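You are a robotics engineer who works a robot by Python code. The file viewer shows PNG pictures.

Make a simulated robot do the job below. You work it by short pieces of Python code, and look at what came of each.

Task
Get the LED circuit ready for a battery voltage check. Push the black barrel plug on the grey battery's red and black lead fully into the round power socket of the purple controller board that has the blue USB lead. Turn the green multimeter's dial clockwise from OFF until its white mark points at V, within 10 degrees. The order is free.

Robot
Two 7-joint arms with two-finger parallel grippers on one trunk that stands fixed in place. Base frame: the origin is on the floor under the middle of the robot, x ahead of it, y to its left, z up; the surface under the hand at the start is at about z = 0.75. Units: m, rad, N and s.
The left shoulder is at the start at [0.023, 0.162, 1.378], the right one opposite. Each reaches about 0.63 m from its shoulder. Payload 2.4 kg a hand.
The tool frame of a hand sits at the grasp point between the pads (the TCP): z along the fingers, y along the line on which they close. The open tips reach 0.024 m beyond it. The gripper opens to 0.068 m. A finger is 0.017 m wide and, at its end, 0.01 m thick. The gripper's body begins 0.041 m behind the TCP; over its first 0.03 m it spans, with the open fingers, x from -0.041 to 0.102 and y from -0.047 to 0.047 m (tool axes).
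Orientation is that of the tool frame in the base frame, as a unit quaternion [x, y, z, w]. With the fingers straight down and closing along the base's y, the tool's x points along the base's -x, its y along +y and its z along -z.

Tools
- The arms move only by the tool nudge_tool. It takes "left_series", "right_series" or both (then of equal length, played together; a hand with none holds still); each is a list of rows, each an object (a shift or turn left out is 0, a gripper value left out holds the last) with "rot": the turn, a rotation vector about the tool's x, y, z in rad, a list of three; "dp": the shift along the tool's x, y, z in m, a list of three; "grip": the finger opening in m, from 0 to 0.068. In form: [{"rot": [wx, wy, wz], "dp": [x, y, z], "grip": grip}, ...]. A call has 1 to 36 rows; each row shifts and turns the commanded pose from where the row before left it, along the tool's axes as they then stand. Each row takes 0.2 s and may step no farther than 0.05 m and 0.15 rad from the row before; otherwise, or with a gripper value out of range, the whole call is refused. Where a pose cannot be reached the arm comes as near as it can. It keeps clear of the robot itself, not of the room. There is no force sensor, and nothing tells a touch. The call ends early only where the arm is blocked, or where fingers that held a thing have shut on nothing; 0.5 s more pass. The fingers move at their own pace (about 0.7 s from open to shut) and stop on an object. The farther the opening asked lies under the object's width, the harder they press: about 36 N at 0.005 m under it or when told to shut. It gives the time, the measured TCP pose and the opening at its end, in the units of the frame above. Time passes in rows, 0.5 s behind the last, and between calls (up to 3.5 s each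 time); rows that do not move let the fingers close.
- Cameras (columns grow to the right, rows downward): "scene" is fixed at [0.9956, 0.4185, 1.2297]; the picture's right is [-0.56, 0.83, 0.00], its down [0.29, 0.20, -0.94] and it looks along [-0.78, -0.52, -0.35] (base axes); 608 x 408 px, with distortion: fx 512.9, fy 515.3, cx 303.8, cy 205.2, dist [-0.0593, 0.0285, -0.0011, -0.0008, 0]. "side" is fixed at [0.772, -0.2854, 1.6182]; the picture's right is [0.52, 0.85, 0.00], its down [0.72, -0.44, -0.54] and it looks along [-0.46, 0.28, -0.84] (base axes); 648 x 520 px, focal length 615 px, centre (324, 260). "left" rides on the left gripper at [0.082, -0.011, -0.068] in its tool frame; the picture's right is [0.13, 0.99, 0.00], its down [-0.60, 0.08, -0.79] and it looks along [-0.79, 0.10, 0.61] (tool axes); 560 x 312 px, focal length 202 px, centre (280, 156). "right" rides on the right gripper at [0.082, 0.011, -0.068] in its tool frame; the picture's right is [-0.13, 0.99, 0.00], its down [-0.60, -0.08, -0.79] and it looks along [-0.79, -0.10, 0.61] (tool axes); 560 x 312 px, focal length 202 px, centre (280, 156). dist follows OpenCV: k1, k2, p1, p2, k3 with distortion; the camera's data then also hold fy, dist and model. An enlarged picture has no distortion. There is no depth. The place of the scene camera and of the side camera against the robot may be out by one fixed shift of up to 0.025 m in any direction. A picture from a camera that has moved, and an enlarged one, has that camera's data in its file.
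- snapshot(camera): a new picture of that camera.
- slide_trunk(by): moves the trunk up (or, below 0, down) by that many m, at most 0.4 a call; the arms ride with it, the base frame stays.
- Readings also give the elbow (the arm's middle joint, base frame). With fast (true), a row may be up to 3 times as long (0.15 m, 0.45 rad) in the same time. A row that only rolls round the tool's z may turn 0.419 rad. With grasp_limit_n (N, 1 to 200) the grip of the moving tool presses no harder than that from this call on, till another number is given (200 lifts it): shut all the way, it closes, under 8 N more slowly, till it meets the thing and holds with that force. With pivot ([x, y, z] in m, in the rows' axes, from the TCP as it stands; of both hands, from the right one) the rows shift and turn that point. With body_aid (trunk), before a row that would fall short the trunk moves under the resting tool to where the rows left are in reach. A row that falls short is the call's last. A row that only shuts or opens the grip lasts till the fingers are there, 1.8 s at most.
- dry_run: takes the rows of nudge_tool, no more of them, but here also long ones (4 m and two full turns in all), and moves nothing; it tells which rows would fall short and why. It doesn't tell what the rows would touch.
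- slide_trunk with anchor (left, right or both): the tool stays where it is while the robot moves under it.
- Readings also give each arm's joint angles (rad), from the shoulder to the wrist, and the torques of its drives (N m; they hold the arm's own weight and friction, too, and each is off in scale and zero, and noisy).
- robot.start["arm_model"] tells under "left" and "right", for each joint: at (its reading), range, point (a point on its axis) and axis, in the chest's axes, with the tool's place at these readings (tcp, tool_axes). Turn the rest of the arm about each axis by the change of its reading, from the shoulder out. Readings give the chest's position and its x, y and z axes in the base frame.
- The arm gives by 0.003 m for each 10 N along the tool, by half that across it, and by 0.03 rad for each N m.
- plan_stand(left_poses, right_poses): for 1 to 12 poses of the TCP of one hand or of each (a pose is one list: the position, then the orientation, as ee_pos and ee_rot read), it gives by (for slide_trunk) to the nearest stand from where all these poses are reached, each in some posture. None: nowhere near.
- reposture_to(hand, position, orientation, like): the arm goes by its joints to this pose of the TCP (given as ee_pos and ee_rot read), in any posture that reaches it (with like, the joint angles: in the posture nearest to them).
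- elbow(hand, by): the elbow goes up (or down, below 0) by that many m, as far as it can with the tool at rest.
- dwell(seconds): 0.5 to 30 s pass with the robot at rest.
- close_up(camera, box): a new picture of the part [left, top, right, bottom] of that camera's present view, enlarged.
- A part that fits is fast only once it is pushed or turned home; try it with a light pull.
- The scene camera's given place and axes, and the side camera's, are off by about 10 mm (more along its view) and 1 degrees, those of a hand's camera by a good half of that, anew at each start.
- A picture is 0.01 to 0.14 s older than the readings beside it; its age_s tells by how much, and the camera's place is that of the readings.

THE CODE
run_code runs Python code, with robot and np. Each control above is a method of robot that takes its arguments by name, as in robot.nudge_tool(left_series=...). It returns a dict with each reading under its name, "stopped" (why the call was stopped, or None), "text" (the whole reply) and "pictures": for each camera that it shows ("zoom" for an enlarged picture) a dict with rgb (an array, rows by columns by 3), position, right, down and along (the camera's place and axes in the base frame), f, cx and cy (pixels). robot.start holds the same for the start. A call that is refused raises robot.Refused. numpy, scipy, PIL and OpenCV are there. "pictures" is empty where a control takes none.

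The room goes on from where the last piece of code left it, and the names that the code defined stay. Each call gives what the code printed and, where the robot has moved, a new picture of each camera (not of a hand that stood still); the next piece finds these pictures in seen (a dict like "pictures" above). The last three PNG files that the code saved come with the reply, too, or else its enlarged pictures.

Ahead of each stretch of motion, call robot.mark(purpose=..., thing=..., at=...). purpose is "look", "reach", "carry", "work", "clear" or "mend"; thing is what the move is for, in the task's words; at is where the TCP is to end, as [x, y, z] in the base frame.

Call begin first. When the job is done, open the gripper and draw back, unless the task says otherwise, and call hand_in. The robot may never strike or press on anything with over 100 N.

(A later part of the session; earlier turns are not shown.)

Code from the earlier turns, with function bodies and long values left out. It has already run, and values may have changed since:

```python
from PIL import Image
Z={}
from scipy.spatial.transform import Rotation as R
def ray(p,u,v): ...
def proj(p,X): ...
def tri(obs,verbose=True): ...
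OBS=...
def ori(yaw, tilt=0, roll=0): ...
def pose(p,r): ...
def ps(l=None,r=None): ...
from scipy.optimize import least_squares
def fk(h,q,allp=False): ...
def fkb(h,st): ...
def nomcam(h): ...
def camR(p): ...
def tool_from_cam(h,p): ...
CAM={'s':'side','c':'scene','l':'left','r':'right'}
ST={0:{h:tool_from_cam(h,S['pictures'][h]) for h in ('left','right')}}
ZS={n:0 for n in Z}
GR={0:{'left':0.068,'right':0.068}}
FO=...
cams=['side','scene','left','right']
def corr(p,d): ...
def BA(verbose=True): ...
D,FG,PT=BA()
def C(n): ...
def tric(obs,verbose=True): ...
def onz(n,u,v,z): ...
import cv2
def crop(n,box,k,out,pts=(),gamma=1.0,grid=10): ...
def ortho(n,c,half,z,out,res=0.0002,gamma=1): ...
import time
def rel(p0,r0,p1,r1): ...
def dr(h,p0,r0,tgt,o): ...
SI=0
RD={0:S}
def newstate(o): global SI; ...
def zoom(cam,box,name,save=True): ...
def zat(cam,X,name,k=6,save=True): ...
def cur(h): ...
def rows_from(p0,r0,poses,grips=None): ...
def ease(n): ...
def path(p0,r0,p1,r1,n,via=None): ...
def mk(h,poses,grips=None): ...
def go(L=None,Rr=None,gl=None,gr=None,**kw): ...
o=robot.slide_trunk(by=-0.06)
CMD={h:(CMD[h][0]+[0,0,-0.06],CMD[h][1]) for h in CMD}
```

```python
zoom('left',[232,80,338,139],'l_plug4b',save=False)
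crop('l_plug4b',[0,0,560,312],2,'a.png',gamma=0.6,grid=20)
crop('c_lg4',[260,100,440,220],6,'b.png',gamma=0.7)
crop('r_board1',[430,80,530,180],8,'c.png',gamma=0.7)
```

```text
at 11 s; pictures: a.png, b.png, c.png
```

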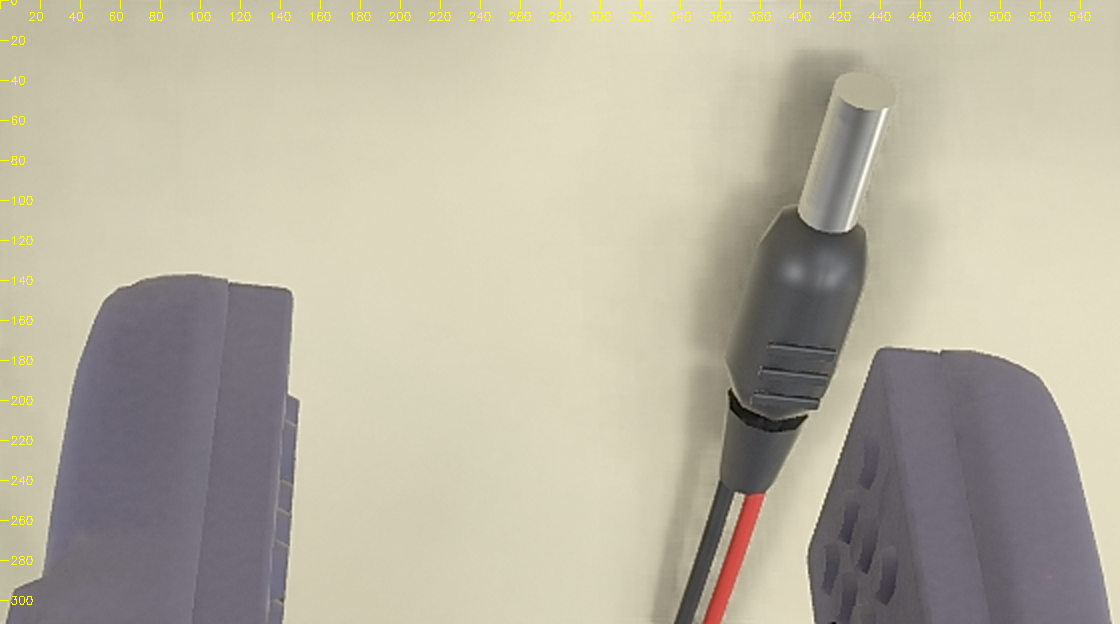

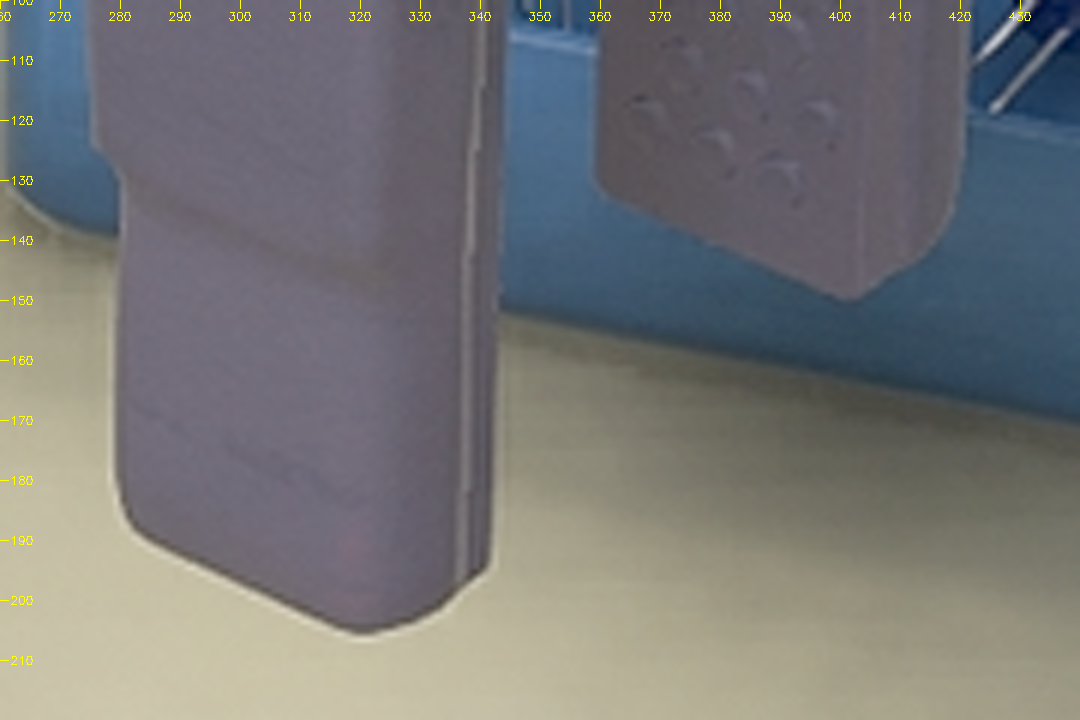

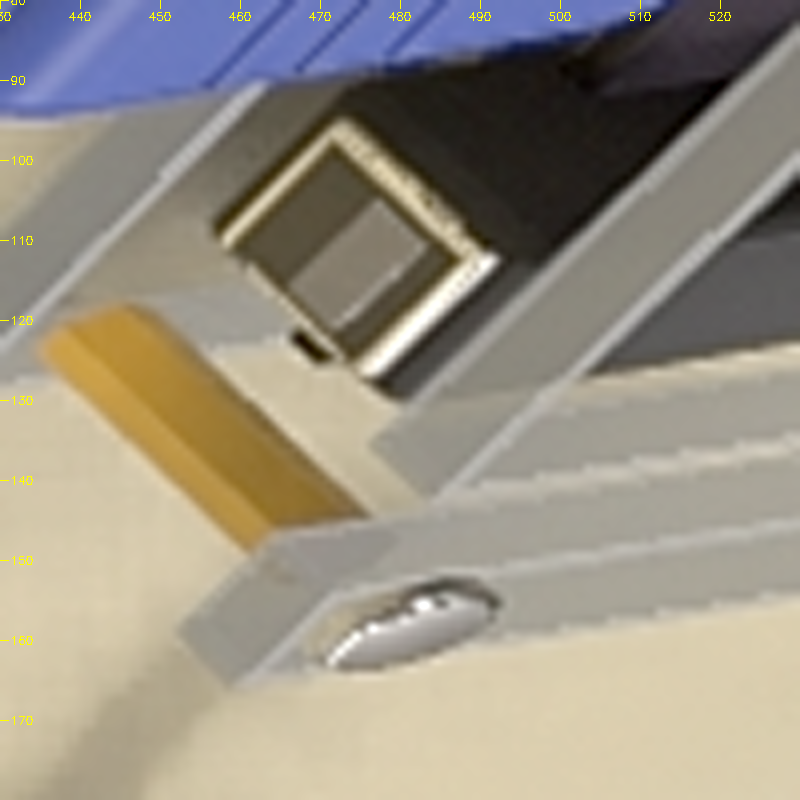

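```python
OBS['tip']=[('s_plug',384.5,214),('c_plug',389.5,232.3),('l_plug',437,179),('r_plug',423,163),('l_plug1',334,152),('r_plug1',321,156),('l_plug2',293.5,94),('l_plug4b',432.5,45.3)]
OBS['neck']=[('s_plug',350.5,227.5),('c_plug',356,216),('l_plug',399,172),('r_plug',389,163),('l_plug1',284,146),('r_plug1',280,157),('l_plug2',278.5,162),('l_plug4b',414,107.5)]
OBS['tail']+=[('l_plug1',158,125),('r_plug1',173,157),('l_plug4b',372,241)]
for k,uv in dict(scrD=(481.5,158.8),kBL=(472.5,96.5),kTL=(490,112.3),kTR=(475.5,126.3),kBR=(458.3,110)).items():OBS[k].append(('r_board1',)+uv)
for k,uv in dict(V=(313,162),mk=(282,157),lcd1=(344,188),lcd2=(356,220),pan1=(293,33),pan2=(132,53)).items():OBS[k].append(('r_mm2',)+uv)
FO+=[('l_plug4b','left',1,-1,146.5,144.5),('l_plug4b','left',1,1,439.5,173.5),('l_plug4b','left',-1,1,403,276),
('c_lg4','left',1,-1,402,150.3),('c_lg4','left',-1,-1,359,131.5),('c_lg4','left',1,1,342,194.5),('s_lg4','left',-1,1,322,348)]
FIX={}   # points fixed in a tool frame: name -> (hand, obs)
def prior(s,h):
    P,A=ST[s][h];return (P+np.array(RD[s][h+'_ee_pos']))/2,A
def toolpose(s,h,E):
    P,A=prior(s,h);e=E.get((s,h),np.zeros(6));return P+e[:3],R.from_rotvec(e[3:]).as_matrix()@A
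NC={h:nomcam(h) for h in ('left','right')}
def camof(n,D,E):
    c=CAM[n[0]];p=Z[n]
    if c in NC:
        P,A=toolpose(ZS[n],c,E);pos,Rc=NC[c];Rw=A@Rc;d=D[c];Rn=Rw@R.from_rotvec(d[3:6]).as_matrix()
        return dict(position=P+A@pos+Rw@d[:3],right=Rn[:,0],down=Rn[:,1],along=Rn[:,2],f=p['f']*(1+d[6]),cx=p['cx'],cy=p['cy'])
    return corr(p,D[c])
E={};FP={}
def C(n):return camof(n,D,E)
def BA2(show=(),thr=2.5):
    global D,E,FG,PT,FP
    keys=list(OBS);fk_=list(FIX)
    names=sorted({o[0] for k in keys for o in OBS[k]}|{o[0] for o in FO}|{o[0] for k in fk_ for o in FIX[k][1]})
    sh=sorted({(ZS[n],CAM[n[0]]) for n in names if n[0] in 'lr'}|{(ZS[o[0]],o[1]) for o in FO}|{(ZS[o[0]],FIX[k][0]) for k in fk_ for o in FIX[k][1]})
    def unpack(x):
        D={c:x[7*i:7*i+7] for i,c in enumerate(cams)};j=31+6*len(sh)
        return D,x[28:31],{k:x[31+6*i:37+6*i] for i,k in enumerate(sh)},x[j:j+3*len(keys)].reshape(-1,3),x[j+3*len(keys):].reshape(-1,3)
    def res(x,lab=None):
        D,fg,E,X,Y=unpack(x);r=[];Cc={n:camof(n,D,E) for n in names};TP={k:toolpose(*k,E) for k in sh}
        for k,Xi in zip(keys,X):
            for n,u,v in OBS[k]:
                e=proj(Cc[n],Xi)-[u,v];r+=list(e/1.0)
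                if lab is not None: lab.append((k,n,e))
        for k,Yi in zip(fk_,Y):
            for n,u,v in FIX[k][1]:
                P,A=TP[(ZS[n],FIX[k][0])];e=proj(Cc[n],P+A@Yi)-[u,v];r+=list(e/1.0)
                if lab is not None: lab.append((k,n,e))
        for n,h,sx,sy,u,v in FO:
            P,A=TP[(ZS[n],h)]
            e=proj(Cc[n],P+A@np.array([sx*(0.0085+fg[0]),sy*(GR[ZS[n]][h]/2+fg[1]),0.024+fg[2]]))-[u,v];r+=list(e/2)
            if lab is not None: lab.append((h+str((sx,sy)),n,e))
        for c in cams:
            sp,sr=(0.018,0.017) if c in('side','scene') else (0.005,0.01)
            r+=list(D[c][:3]/sp)+list(D[c][3:6]/sr)+[D[c][6]/0.005]
        r+=list(fg/[0.001,0.001,0.0004])
        for k in sh:r+=list(E[k][:3]/0.001)+list(E[k][3:]/0.0015)
        return np.array(r)
    x0=np.concatenate([np.concatenate([D[c] for c in cams]),FG]+[E.get(k,np.zeros(6)) for k in sh]+[PT[k] if k in PT else tric(OBS[k],False) for k in keys]+[FP.get(k,np.array([0.015,0,0.02])) for k in fk_])
    s=least_squares(res,x0,x_scale=0.001,loss='soft_l1',f_scale=2,max_nfev=25)
    D,FG,E,X,Y=unpack(s.x);PT=dict(zip(keys,X));FP=dict(zip(fk_,Y));lab=[];res(s.x,lab)
    for c in cams:print(c,D[c])
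    print('fg',FG,'cost',s.cost)
    for k in sh:print(k,toolpose(*k,E)[0],E[k])
    for k in (show or keys):print(k,PT[k])
    for k in fk_:print('tool',k,FP[k])
    for l in lab:
        if np.linalg.norm(l[2])>thr:print(l)
t0=time.time();BA2();print(time.time()-t0)
```

```text
side [ 0.0117 -0.002   0.009   0.0037  0.0049  0.0014  0.0023]
scene [ 0.0052  0.0032  0.0042 -0.004  -0.0041 -0.0021  0.0007]
left [-0.0036 -0.0015  0.0012 -0.0013  0.0014  0.0047  0.0006]
right [-0.0022 -0.0044  0.0051  0.0041 -0.0036 -0.0105  0.0009]
fg [-0.0006  0.0008 -0.0001] cost 38.21565897471808
(0, 'left') [0.2651 0.3092 1.0355] [-0.0001  0.0005 -0.0006  0.0005  0.0004 -0.0005]
(0, 'right') [ 0.248  -0.2109  1.0801] [-0.0003 -0.0006 -0.0003 -0.0007  0.0006  0.    ]
(1, 'left') [0.2646 0.3086 0.9072] [ 0.0003 -0.0002  0.0005 -0.0004 -0.0003  0.0001]
(1, 'right') [ 0.2495 -0.2109  0.9502] [ 0.0007 -0.0002  0.0003  0.0001 -0.0005  0.0002]
(2, 'left') [0.4054 0.1008 0.8789] [ 0.0004  0.0004 -0.0001  0.0001 -0.0001  0.    ]
(2, 'right') [ 0.4018 -0.3013  0.9098] [-0.0006  0.0002 -0.0002  0.0001  0.0001 -0.0002]
(4, 'left') [0.404  0.1009 0.8201] [-0.0004 -0.0001  0.0003 -0.0001 -0.0001  0.0003]
tip [0.4258 0.0951 0.7545]
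neck [0.4246 0.0844 0.7546]
tail [0.4215 0.057  0.7543]
scrA [0.4474 0.2279 0.7675]
scrB [0.433  0.3001 0.7676]
scrC [0.4909 0.3123 0.7669]
scrD [0.5054 0.2399 0.767 ]
led [0.4645 0.2918 0.7577]
V [ 0.5168 -0.3358  0.7776]
mk [ 0.5006 -0.3459  0.7897]
lcd1 [ 0.532  -0.3219  0.7781]
lcd2 [ 0.5552 -0.3162  0.7779]
pan1 [ 0.452  -0.339   0.7779]
pan2 [ 0.4656 -0.3953  0.7778]
kTL [0.4898 0.2332 0.762 ]
kTR [0.4963 0.2346 0.762 ]
kBR [0.4962 0.2346 0.7552]
kBL [0.4899 0.2331 0.7555]
kRL [0.4863 0.2463 0.7629]
('left(-1, -1)', 'l_fg', array([0.5808, 5.2849]))
('left(-1, 1)', 'l_fg', array([-0.8546,  4.2049]))
2.1315770149230957
at 11 s; pictures: none, as the robot has not moved
```

```python
ax=PT['tip']-PT['tail'];ax[2]=0;ax/=np.linalg.norm(ax);print(np.degrees(np.arctan2(ax[1],ax[0])))
G=PT['neck']-0.012*ax;print(G)
print(robot.dry_run(left_series=mk('left',[([G[0],G[1],0.7752],ori(-96.5)),([0.45,0.12,0.805],ori(-90)),([0.50,0.20,0.785],ori(-78.7)),([0.495,0.225,0.779],ori(-78.7))]))['text'])
tgt=[G[0]+0.0005,G[1]-0.0005,0.783]
robot.mark(purpose='reach',thing='black barrel plug',at=[float(G[0]),float(G[1]),0.7752])
o=go(L=path(*CMD['left'],tgt,ori(-96.55),8,via=[[tgt[0],tgt[1],0.812]]),gl=[0.024]+[None]*7)
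zoom('left',[232,80,338,139],'l_plug5',save=False)
crop('l_plug5',[0,0,560,312],2,'a.png',gamma=0.6,grid=20,pts=[PT['tip'],PT['neck'],PT['tail']])
zat('scene',G,'c_lg5',save=False);crop('c_lg5',[200,110,420,270],5,'b.png',gamma=0.7)
zat('side',G,'s_lg5',save=False);crop('s_lg5',[220,170,440,340],5,'c.png',gamma=0.7)
```

```text
83.5973323278128
[0.4233 0.0724 0.7546]
every row is in reach
5 left cam-derived [0.4235 0.0721 0.7824] ypr [-96.79  -0.12  -0.08] read [0.4246, 0.072, 0.7831] fk [0.4211 0.0718 0.7842] grip 0.024 q [1.306, 0.419, -1.122, 1.511, 1.147, -1.782, -0.733] tq [8.38, 0.24, 3.2, 1.64, 0.02, 0.05, -0.05]
5 right cam-derived [ 0.403  -0.3022  0.8497] ypr [13.26 -9.9  -0.05] read [0.4023, -0.3022, 0.8505] fk [ 0.3986 -0.3017  0.8522] grip 0.0519 q [0.937, 0.988, -0.361, 1.728, 1.159, -1.909, 0.134] tq [5.85, 4.44, 3.68, 1.23, -0.01, 0.11, 0.0]
stopped None chest [0.0481, -0.0015, 1.0033] [0.9841, 0.0002, -0.1775]
cmd {'left': array([0.4238, 0.0719, 0.783 ]), 'right': array([ 0.4 , -0.3 ,  0.85])}
at 13 s; pictures: scene, left, side, a.png, b.png, c.png
```

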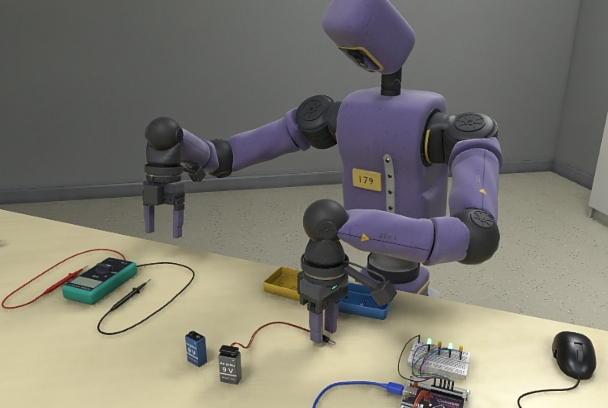

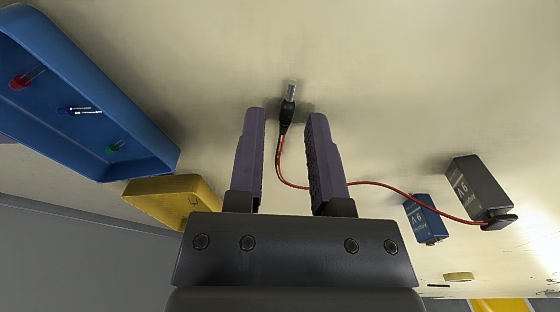

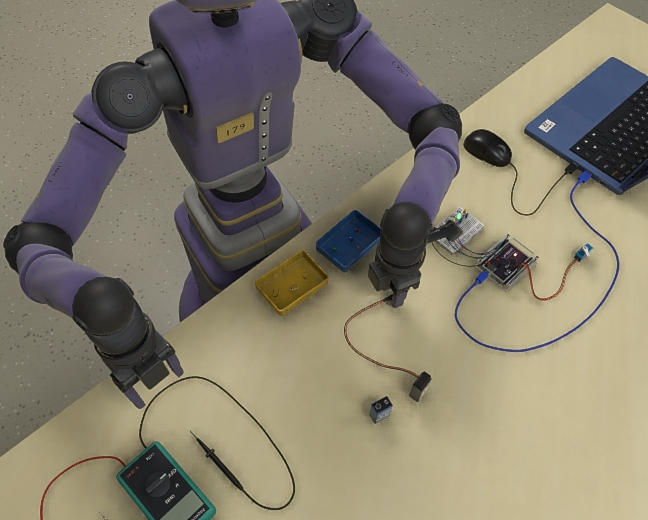

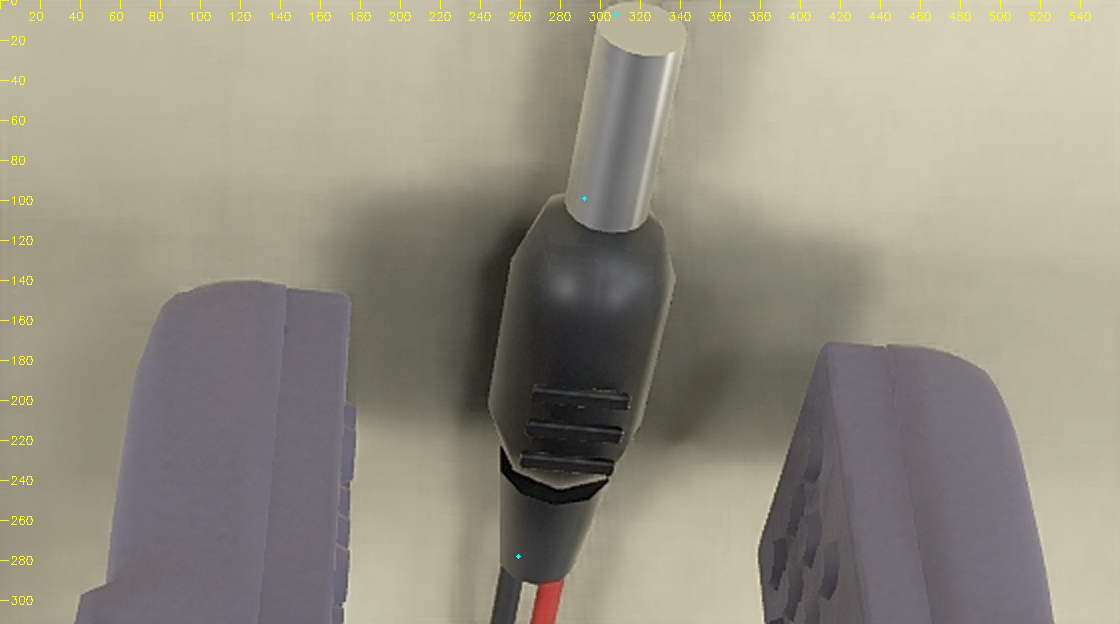

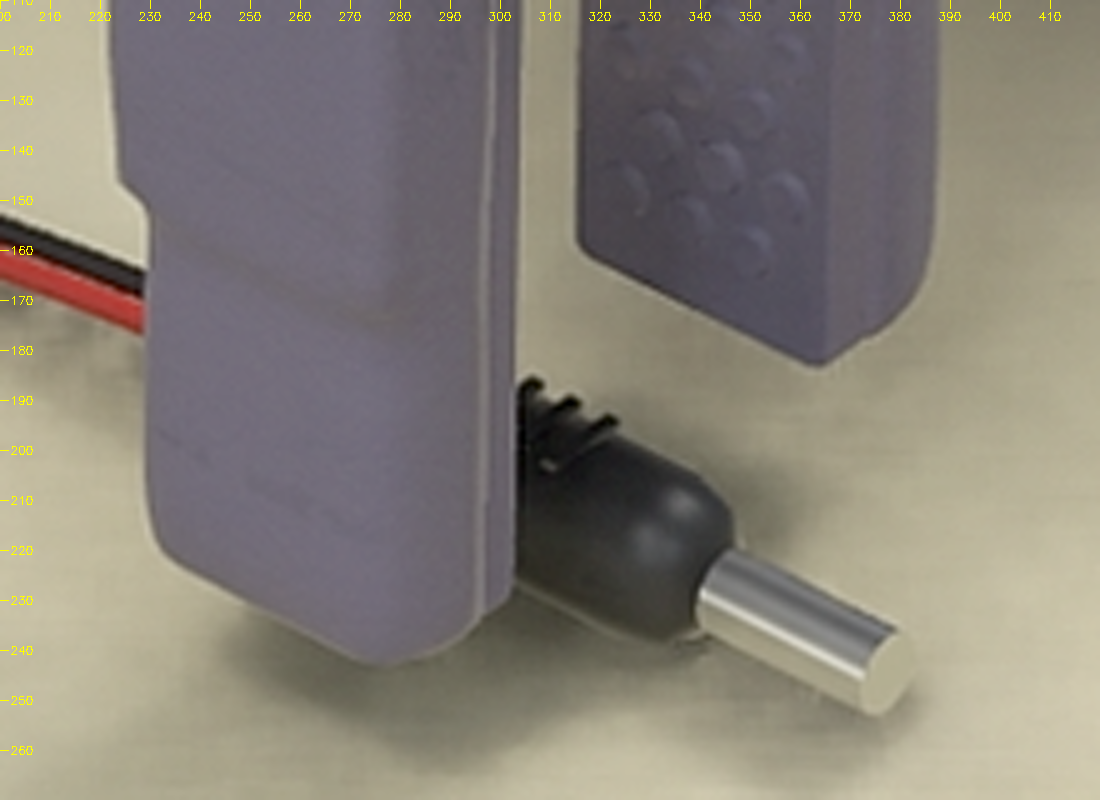

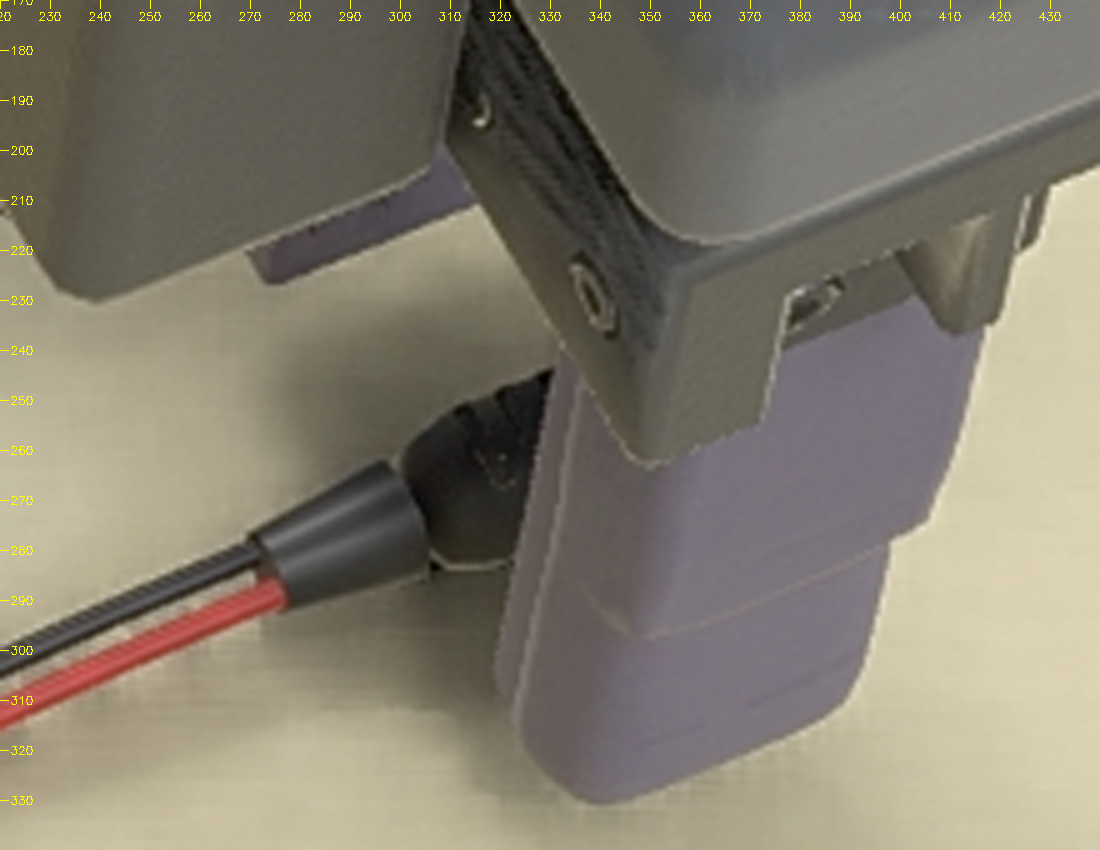

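```python
OBS['tip']+=[('l_plug5',321,14.5),('c_lg5',377,244)]
OBS['neck']+=[('l_plug5',304,103.5),('c_lg5',344,228)]
OBS['tail']+=[('l_plug5',267,283),('s_lg5',274,284)]
FO+=[('l_plug5','left',1,-1,175,147),('l_plug5','left',1,1,412,170.5),('l_plug5','left',-1,1,379,274),
('c_lg5','left',1,-1,364,183.8),('c_lg5','left',-1,-1,315,159.7),('c_lg5','left',1,1,302.5,229),('s_lg5','left',-1,1,319,307),('s_lg5','left',-1,-1,274,227.5)]
BA2(show=('tip','neck','tail','kTL','kBR'))
def intool(X,h='left',s=None):
    P,A=toolpose(SI if s is None else s,h,E);return A.T@(np.array(X)-P)
for k in ('tip','neck','tail'):print(k,intool(PT[k]))
```

```text
side [ 0.011  -0.0027  0.0096  0.0028  0.0057  0.0013  0.0016]
scene [ 0.0049  0.003   0.0047 -0.0043 -0.0038 -0.0019 -0.    ]
left [-0.0036 -0.0017  0.001  -0.0027  0.0015  0.0047  0.001 ]
right [-0.0022 -0.0045  0.005   0.0035 -0.0037 -0.0101  0.0013]
fg [-0.0005  0.0008 -0.0001] cost 44.52181239326613
(0, 'left') [0.2651 0.3092 1.0355] [-0.0001  0.0005 -0.0006  0.0004  0.0004 -0.0007]
(0, 'right') [ 0.248  -0.211   1.0801] [-0.0003 -0.0006 -0.0003 -0.0006  0.0007 -0.    ]
(1, 'left') [0.2647 0.3086 0.9073] [ 0.0003 -0.0002  0.0006 -0.0004 -0.0003  0.0001]
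(1, 'right') [ 0.2496 -0.2109  0.9502] [ 0.0008 -0.0003  0.0003  0.0001 -0.0006  0.0003]
(2, 'left') [0.4058 0.1007 0.8789] [ 0.0008  0.0004 -0.0001  0.0001 -0.0002  0.    ]
(2, 'right') [ 0.4018 -0.3013  0.9099] [-0.0005  0.0001 -0.0001  0.0001  0.0001 -0.0002]
(4, 'left') [0.4043 0.1008 0.8202] [-0.0001 -0.0002  0.0005 -0.0001 -0.0002  0.0002]
(5, 'left') [0.4232 0.0723 0.7825] [-0.0009  0.0003 -0.0002  0.0001  0.0001  0.0004]
tip [0.4262 0.095  0.7547]
neck [0.425  0.0843 0.7547]
tail [0.4218 0.057  0.7546]
kTL [0.4902 0.2331 0.7622]
kBR [0.4966 0.2346 0.7555]
('tail', 'r_plug1', array([ 2.6493, -0.3039]))
('left(-1, -1)', 'l_fg', array([0.5917, 5.8562]))
('left(-1, 1)', 'l_fg', array([-1.1382,  4.687 ]))
('left(-1, 1)', 's_lg5', array([ 1.4869, -2.0123]))
tip [0.023  0.0003 0.0278]
neck [0.0122 0.0004 0.0278]
tail [-0.0153  0.0004  0.028 ]
at 13 s; pictures: none, as the robot has not moved
```

```python
p,r=CMD['left'];p1=p+r.apply([0.0003,0.0004,0.0071])
robot.mark(purpose='reach',thing='black barrel plug',at=[float(x) for x in p1])
L=path(p,r,p1,r,3)+[(p1,r)]
o=go(L=L,gl=[None,None,None,0.0])
zoom('left',[240,72,333,124],'l_plug6',save=False)
crop('l_plug6',[0,0,560,312],2,'a.png',gamma=0.6,grid=20,pts=[PT['tip'],PT['neck'],PT['tail']])
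zat('scene',G,'c_lg6',save=False);crop('c_lg6',[200,110,420,270],5,'b.png',gamma=0.7,pts=[PT['tip'],PT['neck'],PT['tail']])
zat('side',G,'s_lg6',save=False);crop('s_lg6',[220,170,440,340],5,'c.png',gamma=0.7,pts=[PT['tip'],PT['neck'],PT['tail']])
```

```text
6 left cam-derived [0.4243 0.0722 0.7763] ypr [-96.76  -0.17  -0.2 ] read [0.4256, 0.073, 0.7742] fk [0.4222 0.0719 0.7761] grip 0.0079 q [1.293, 0.415, -1.131, 1.494, 1.133, -1.763, -0.744] tq [8.74, -0.22, 3.04, 1.53, 0.03, 0.02, -0.05]
6 right cam-derived [ 0.4016 -0.3014  0.8504] ypr [13.26 -9.92 -0.09] read [0.4023, -0.3023, 0.8503] fk [ 0.3988 -0.3025  0.852 ] grip 0.0519 q [0.937, 0.988, -0.361, 1.726, 1.157, -1.909, 0.134] tq [6.11, 4.3, 3.79, 1.6, 0.0, 0.1, 0.02]
stopped None chest [0.0482, -0.0016, 1.0033] [0.9841, 0.0002, -0.1775]
cmd {'left': array([0.4242, 0.0722, 0.7759]), 'right': array([ 0.4 , -0.3 ,  0.85])}
at 15 s; pictures: scene, left, side, a.png, b.png, c.png
```

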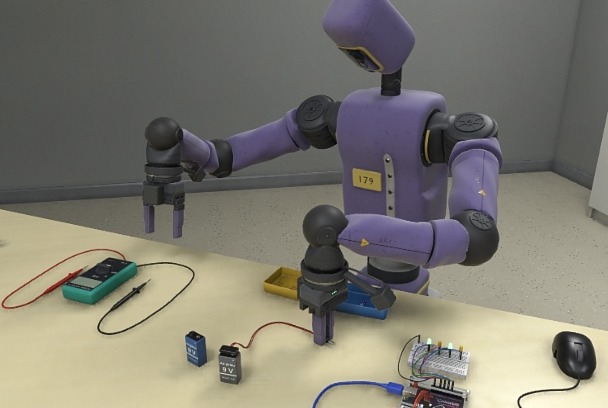

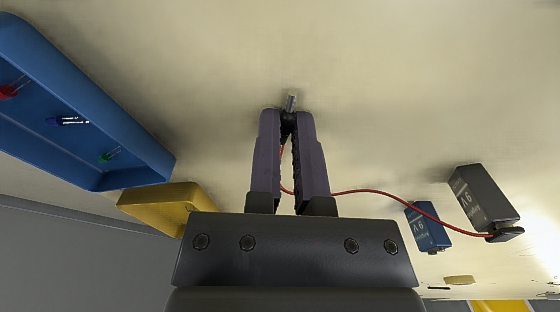

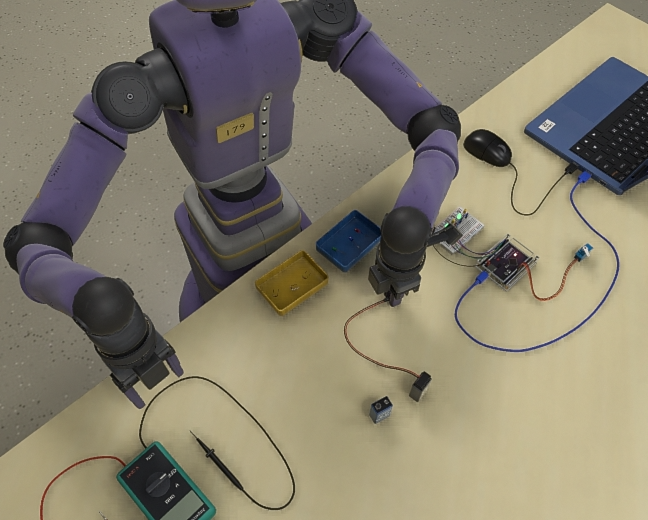

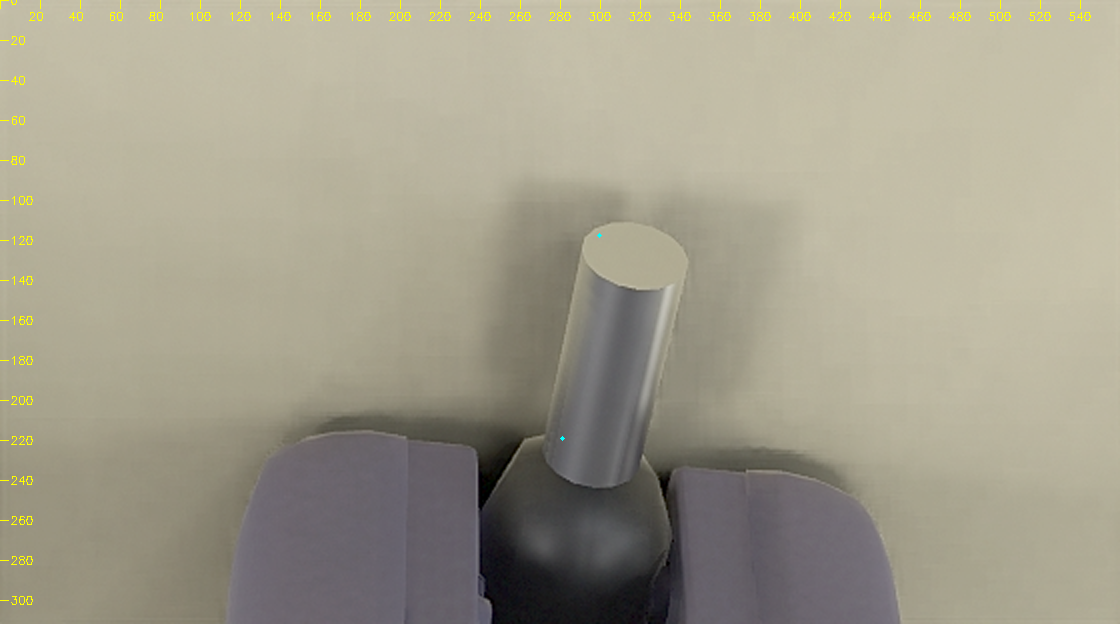

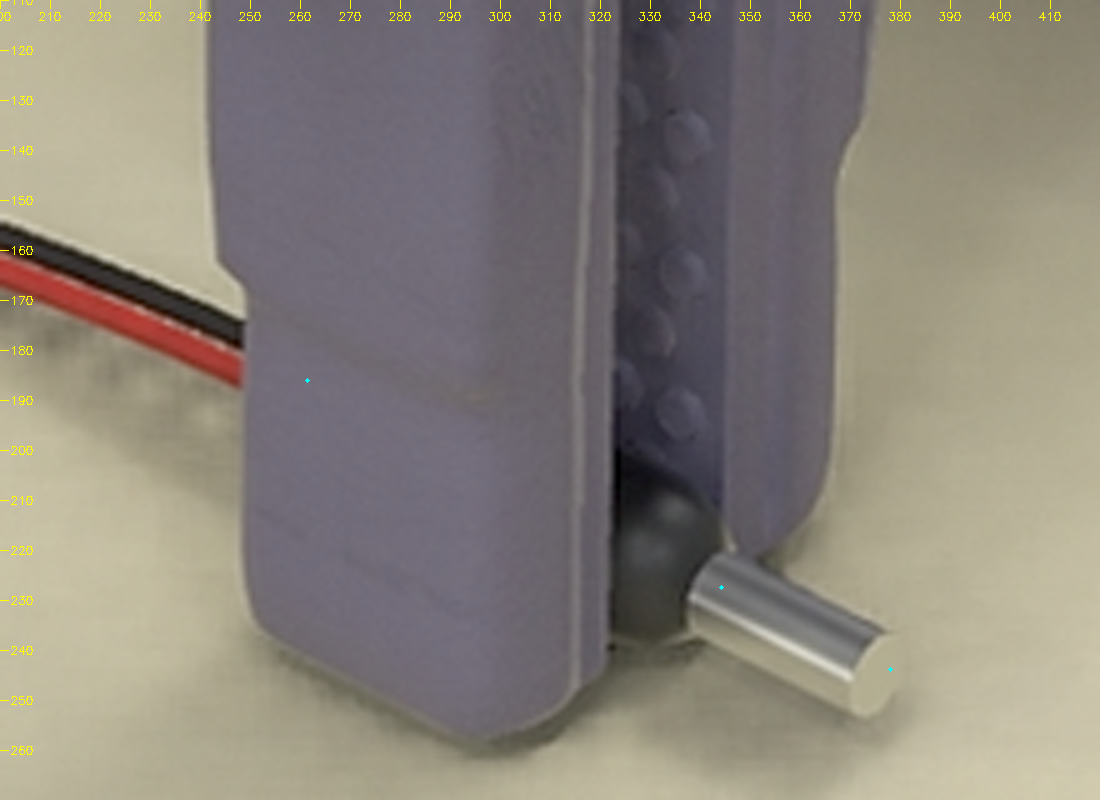

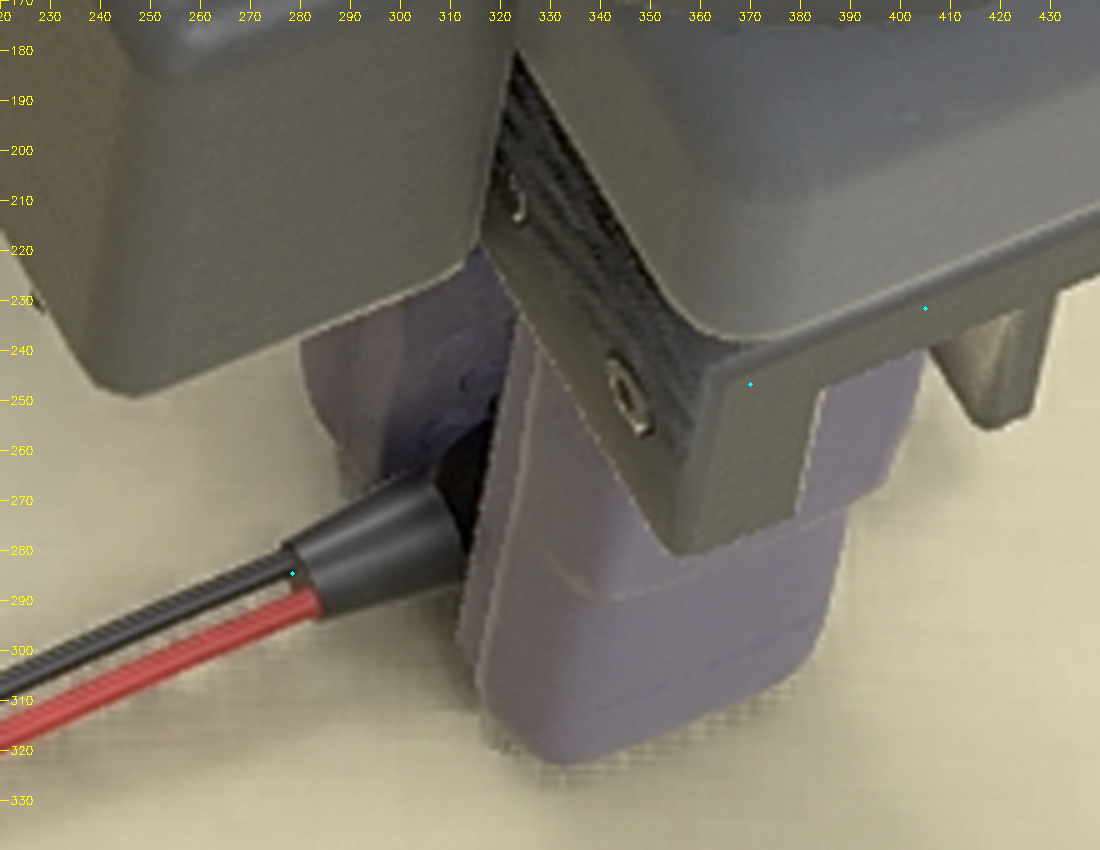

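```python
FIX={'ptip':('left',[('l_plug6',317.5,128),('c_lg6',375,244.5)]),'pneck':('left',[('l_plug6',297,228),('c_lg6',342,229)])}
FO+=[('l_plug6','left',1,-1,239,223.5),('l_plug6','left',1,1,337,233),('c_lg6','left',1,1,321.5,243),('s_lg6','left',-1,1,311,298)]
BA2(show=('tip','neck','kTL','kBR'))
P,A=toolpose(6,'left',E);print(P+A@FP['ptip'],P+A@FP['pneck'])
def sock():
    K=np.mean([PT[k] for k in ('kTL','kTR','kBL','kBR')],0)
    u=PT['scrC']-PT['scrD']+PT['scrB']-PT['scrA'];u[2]=0;u/=np.linalg.norm(u);return K,u
K,u=sock();yawS=np.degrees(np.arctan2(u[1],u[0]))-180;print(K,u,yawS)
pre=K-0.0317*u+[0,0,0.0212];print(pre)
p,r=CMD['left']
L=path(p,r,pre,ori(yawS+0.1),20,via=[p+[0,0,0.045],p+[0.035,0.03,0.05],pre-0.04*u+[0,0,0.045],pre-0.008*u+[0,0,0.035]])
print(np.array([l[0] for l in L]))
robot.mark(purpose='carry',thing='black barrel plug',at=[float(x) for x in pre])
o=go(L=L)
zat('left',K-0.006*u,'l_k7',k=4)
zat('scene',K,'c_k7')
zoom('side',[345,345,453,435],'s_bat7')
```

```text
side [ 0.0107 -0.0031  0.0095  0.0023  0.0061  0.0011  0.0018]
scene [ 0.0049  0.0022  0.0047 -0.0051 -0.0039 -0.0015  0.0001]
left [-0.0036 -0.0018  0.0011 -0.0036  0.0015  0.0047  0.0006]
right [-0.0022 -0.0046  0.0051  0.0026 -0.0036 -0.01    0.0011]
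fg [-0.0005  0.0008 -0.0001] cost 46.12827285039886
(0, 'left') [0.2651 0.3091 1.0355] [-0.      0.0004 -0.0006  0.0004  0.0004 -0.0007]
(0, 'right') [ 0.248  -0.2109  1.0801] [-0.0004 -0.0006 -0.0004 -0.0006  0.0007 -0.    ]
(1, 'left') [0.2647 0.3086 0.9074] [ 0.0004 -0.0002  0.0007 -0.0005 -0.0004  0.0002]
(1, 'right') [ 0.2496 -0.2109  0.9502] [ 0.0008 -0.0002  0.0003  0.0001 -0.0006  0.0002]
(2, 'left') [0.406  0.1007 0.8789] [ 0.001   0.0004 -0.0001  0.0001 -0.0002  0.    ]
(2, 'right') [ 0.4019 -0.3013  0.91  ] [-0.0005  0.0002 -0.      0.0001  0.     -0.0001]
(4, 'left') [0.4045 0.1008 0.8204] [ 0.0001 -0.0002  0.0007 -0.0001 -0.0002  0.0002]
(5, 'left') [0.4234 0.0723 0.7827] [-0.0007  0.0002 -0.      0.0001  0.0001  0.0003]
(6, 'left') [0.4243 0.0726 0.7748] [-0.0007  0.     -0.0005  0.      0.      0.    ]
tip [0.4263 0.095  0.7548]
neck [0.4252 0.0843 0.7548]
kTL [0.4903 0.233  0.7624]
kBR [0.4968 0.2345 0.7557]
tool ptip [0.0221 0.0001 0.0199]
tool pneck [0.0113 0.0002 0.0201]
('tail', 'r_plug1', array([ 2.6912, -0.2881]))
('left(-1, -1)', 'l_fg', array([0.6763, 5.9991]))
('left(-1, 1)', 'l_fg', array([-1.134,  4.788]))
[0.4269 0.0945 0.7548] [0.4257 0.0838 0.7546]
[0.4936 0.2337 0.7591] [-0.1962  0.9806  0.    ] -78.68710387038307
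[0.4998 0.2027 0.7803]
[[0.4243 0.0722 0.7775]
 [0.4245 0.0724 0.7819]
 [0.4255 0.0733 0.7882]
 [0.4278 0.0754 0.7953]
 [0.4318 0.0794 0.8025]
 [0.438  0.0857 0.8089]
 [0.446  0.0945 0.8141]
 [0.4556 0.1058 0.8178]
 [0.4657 0.119  0.8198]
 [0.4756 0.1333 0.8203]
 [0.4844 0.1478 0.8192]
 [0.4913 0.1614 0.8167]
 [0.4962 0.1734 0.8129]
 [0.499  0.1832 0.8079]
 [0.5003 0.1907 0.8021]
 [0.5005 0.196  0.796 ]
 [0.5003 0.1994 0.7901]
 [0.5    0.2014 0.785 ]
 [0.4998 0.2024 0.7816]
 [0.4998 0.2027 0.7803]]
7 left cam-derived [0.4995 0.2036 0.7805] ypr [-78.82   0.18  -0.11] read [0.5014, 0.203, 0.7809] fk [0.497  0.2029 0.782 ] grip 0.0079 q [1.442, 0.476, -1.117, 0.873, 1.164, -1.628, -1.052] tq [9.81, 0.24, 2.37, 1.0, 0.09, -0.05, -0.1]
7 right cam-derived [ 0.4016 -0.3012  0.8505] ypr [13.26 -9.92 -0.1 ] read [0.4023, -0.3021, 0.8504] fk [ 0.3977 -0.302   0.8522] grip 0.0519 q [0.932, 0.99, -0.361, 1.726, 1.157, -1.904, 0.133] tq [6.02, 4.45, 3.77, 1.64, -0.04, 0.11, -0.01]
stopped None chest [0.0472, -0.0007, 1.0044] [0.9842, 0.0001, -0.1769]
cmd {'left': array([0.4998, 0.2027, 0.7803]), 'right': array([ 0.4 , -0.3 ,  0.85])}
at 19 s; pictures: scene, left, side, l_k7.png, c_k7.png, s_bat7.png
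```

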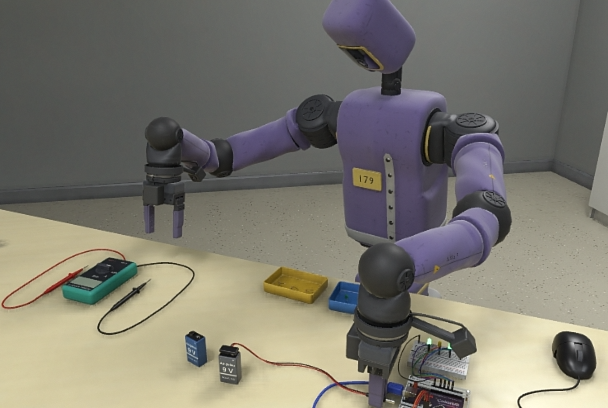

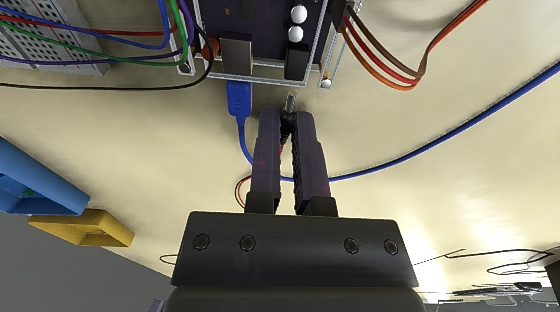

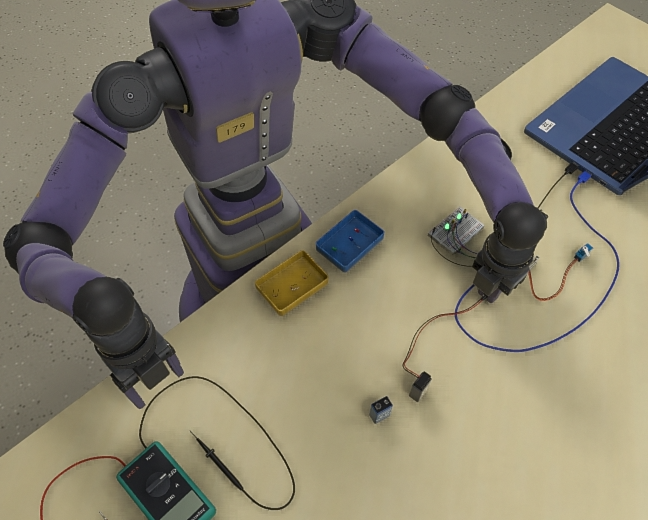

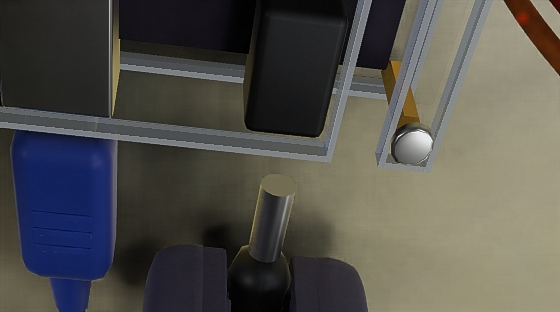

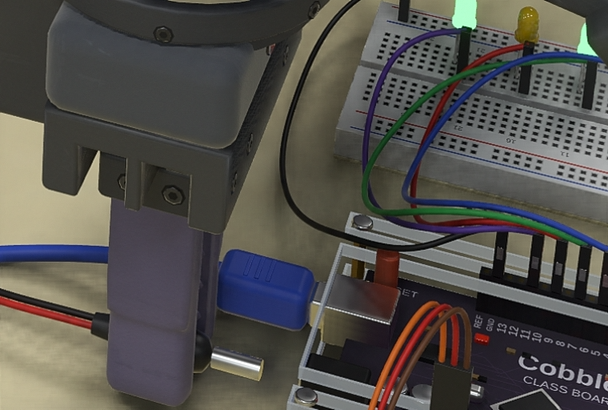

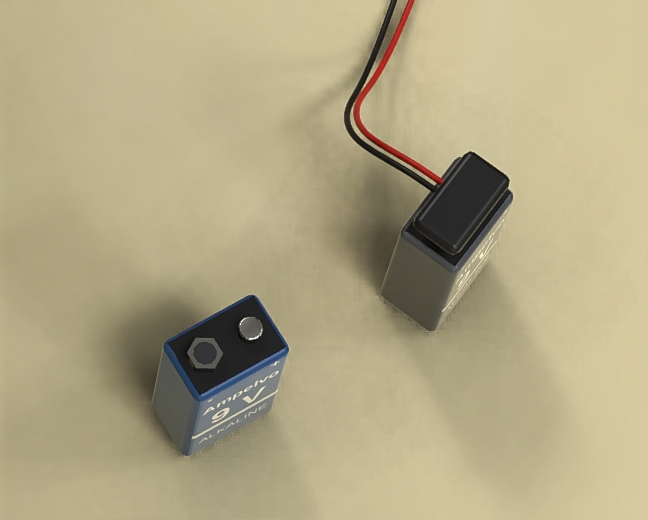

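```python
zoom('left',[250,62,343,114],'l_k7a',save=False)
zoom('left',[150,30,243,82],'l_k7b',save=False)
zoom('left',[255,0,348,52],'l_k7c',save=False)
zoom('left',[240,72,333,124],'l_plug7',save=False)
P,A=toolpose(SI,'left',E)
kp=[PT[k] for k in ('kTL','kTR','kRL','scrA','scrD')]+[P+A@FP['ptip'],P+A@FP['pneck']]
crop('l_k7a',[0,0,560,312],2,'a.png',gamma=0.6,grid=20,pts=kp)
crop('c_k7',[190,310,370,410],6,'b.png',gamma=0.6,pts=kp+[PT['kBL'],PT['kBR']])
crop('l_k7b',[0,0,560,312],2,'t1.png',gamma=0.6,grid=20,pts=kp)
crop('l_k7c',[0,0,560,312],2,'t2.png',gamma=0.6,grid=20,pts=kp)
import os
def stack(fs,out,axis=0):
    Image.fromarray(np.concatenate([np.array(Image.open(f)) for f in fs],axis)).save(out)
    for f in fs:os.remove(f)
stack(['t1.png','t2.png'],'c.png')
```

```text
at 19 s; pictures: a.png, b.png, c.png
```

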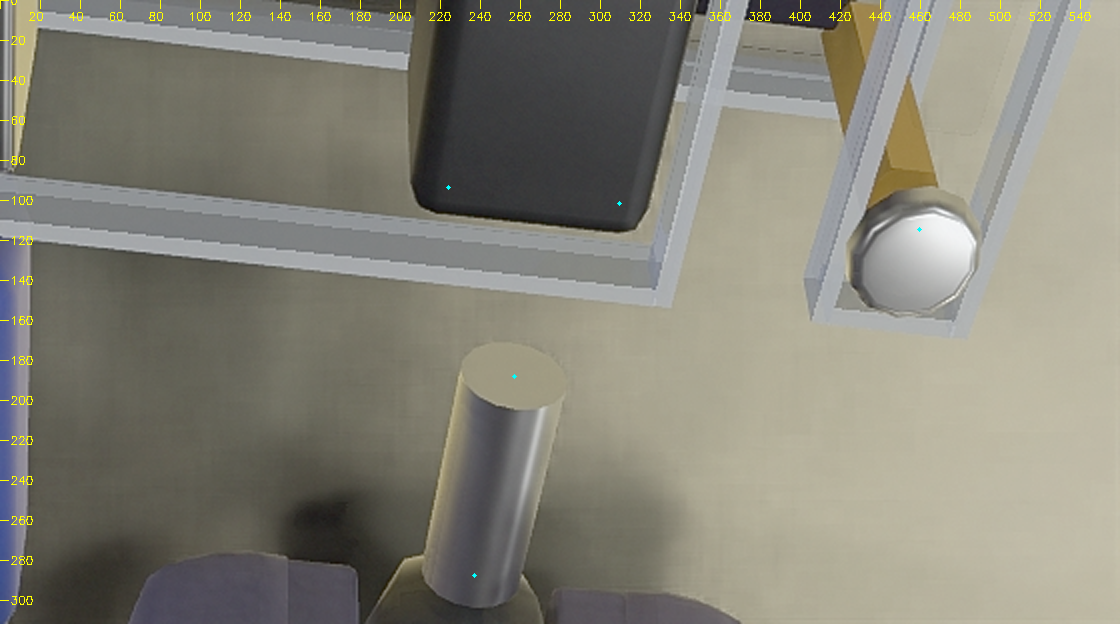

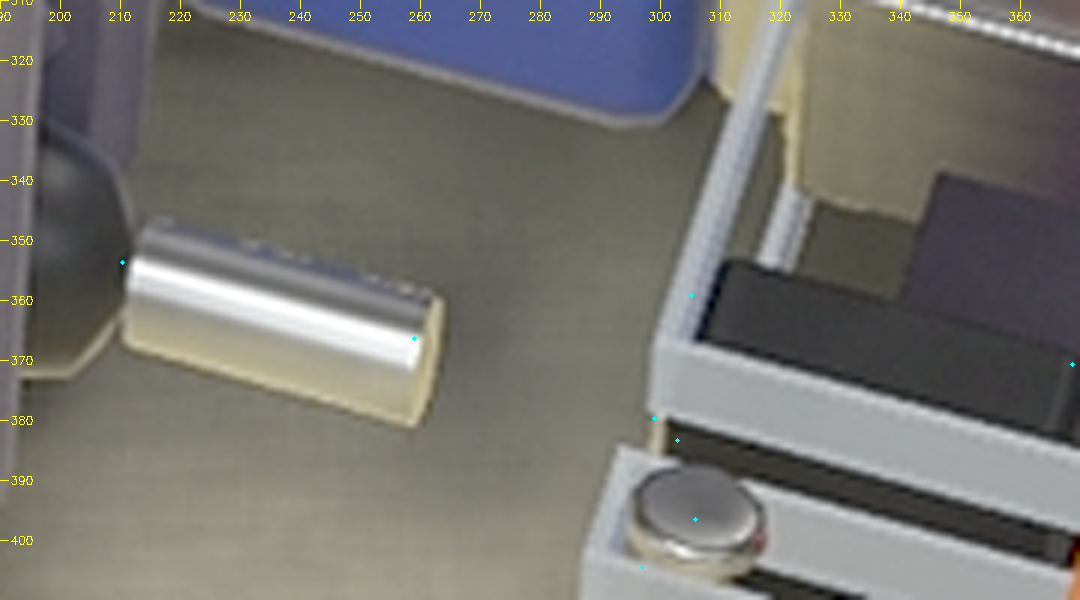

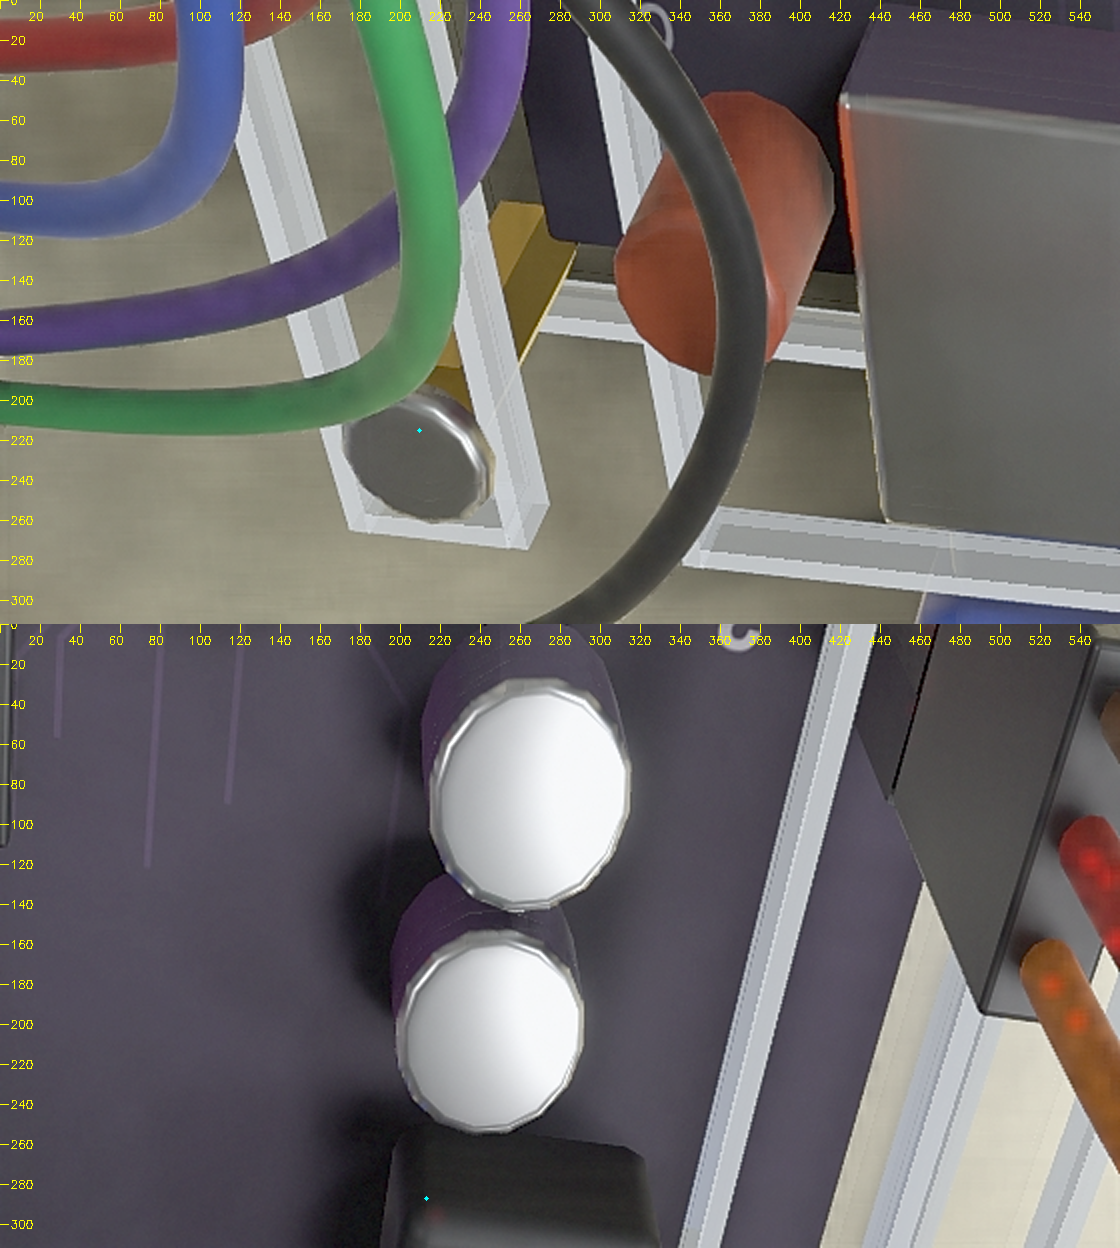

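```python
OBS['scrD']+=[('l_k7a',457,132),('c_k7',306,394.8)]
OBS['scrA']+=[('l_k7b',207,231),('c_k7',363,220)]
OBS['cap1']=[('l_k7c',245,206),('s_board',338,365),('l_board',255,211),('r_board',268,225)]
OBS['cap2']=[('l_k7c',265,88),('s_board',352,352),('l_board',271,210),('r_board',292,219)]
OBS['lid']=[('l_k7a',335.5,153.5),('c_k7',298.5,368),('s_board',321,415),('r_board1',484,142),('r_board',200.5,263)]
OBS['st1']=[('l_k7a',406,161),('c_k7',293,384.5),('s_board',336.5,427.5)]
OBS['st2']=[('l_k7a',483.5,168.5),('c_k7',287,402),('s_board',354,440.5),('r_board1',459,166)]
def sheet(items,out,r=14,k=7,cols=6):
    ims=[]
    for lab,n,u,v in items:
        M=np.array([[k,0,-k*(u-r)+(k-1)/2],[0,k,-k*(v-r)+(k-1)/2]],float)
        im=cv2.warpAffine(Z[n]['rgb'],M,(2*r*k,2*r*k),flags=cv2.INTER_CUBIC)
        im=(255*(im/255.)**0.7).astype(np.uint8).copy();c=r*k
        cv2.drawMarker(im,(c,c),(255,0,0),cv2.MARKER_CROSS,12,1);cv2.putText(im,f'{lab} {n} {u},{v}',(2,12),0,0.38,(255,255,0),1)
        ims.append(im)
    while len(ims)%cols:ims.append(np.zeros_like(ims[0]))
    Image.fromarray(np.vstack([np.hstack(ims[i:i+cols]) for i in range(0,len(ims),cols)])).save(out)
sheet([(k,)+o_ for k in ('scrA','scrB','scrC','scrD','cap1','cap2','lid','st1','st2') for o_ in OBS[k] if not o_[0].startswith('l_k7')],'a.png')
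```

```text
at 19 s; pictures: a.png
```

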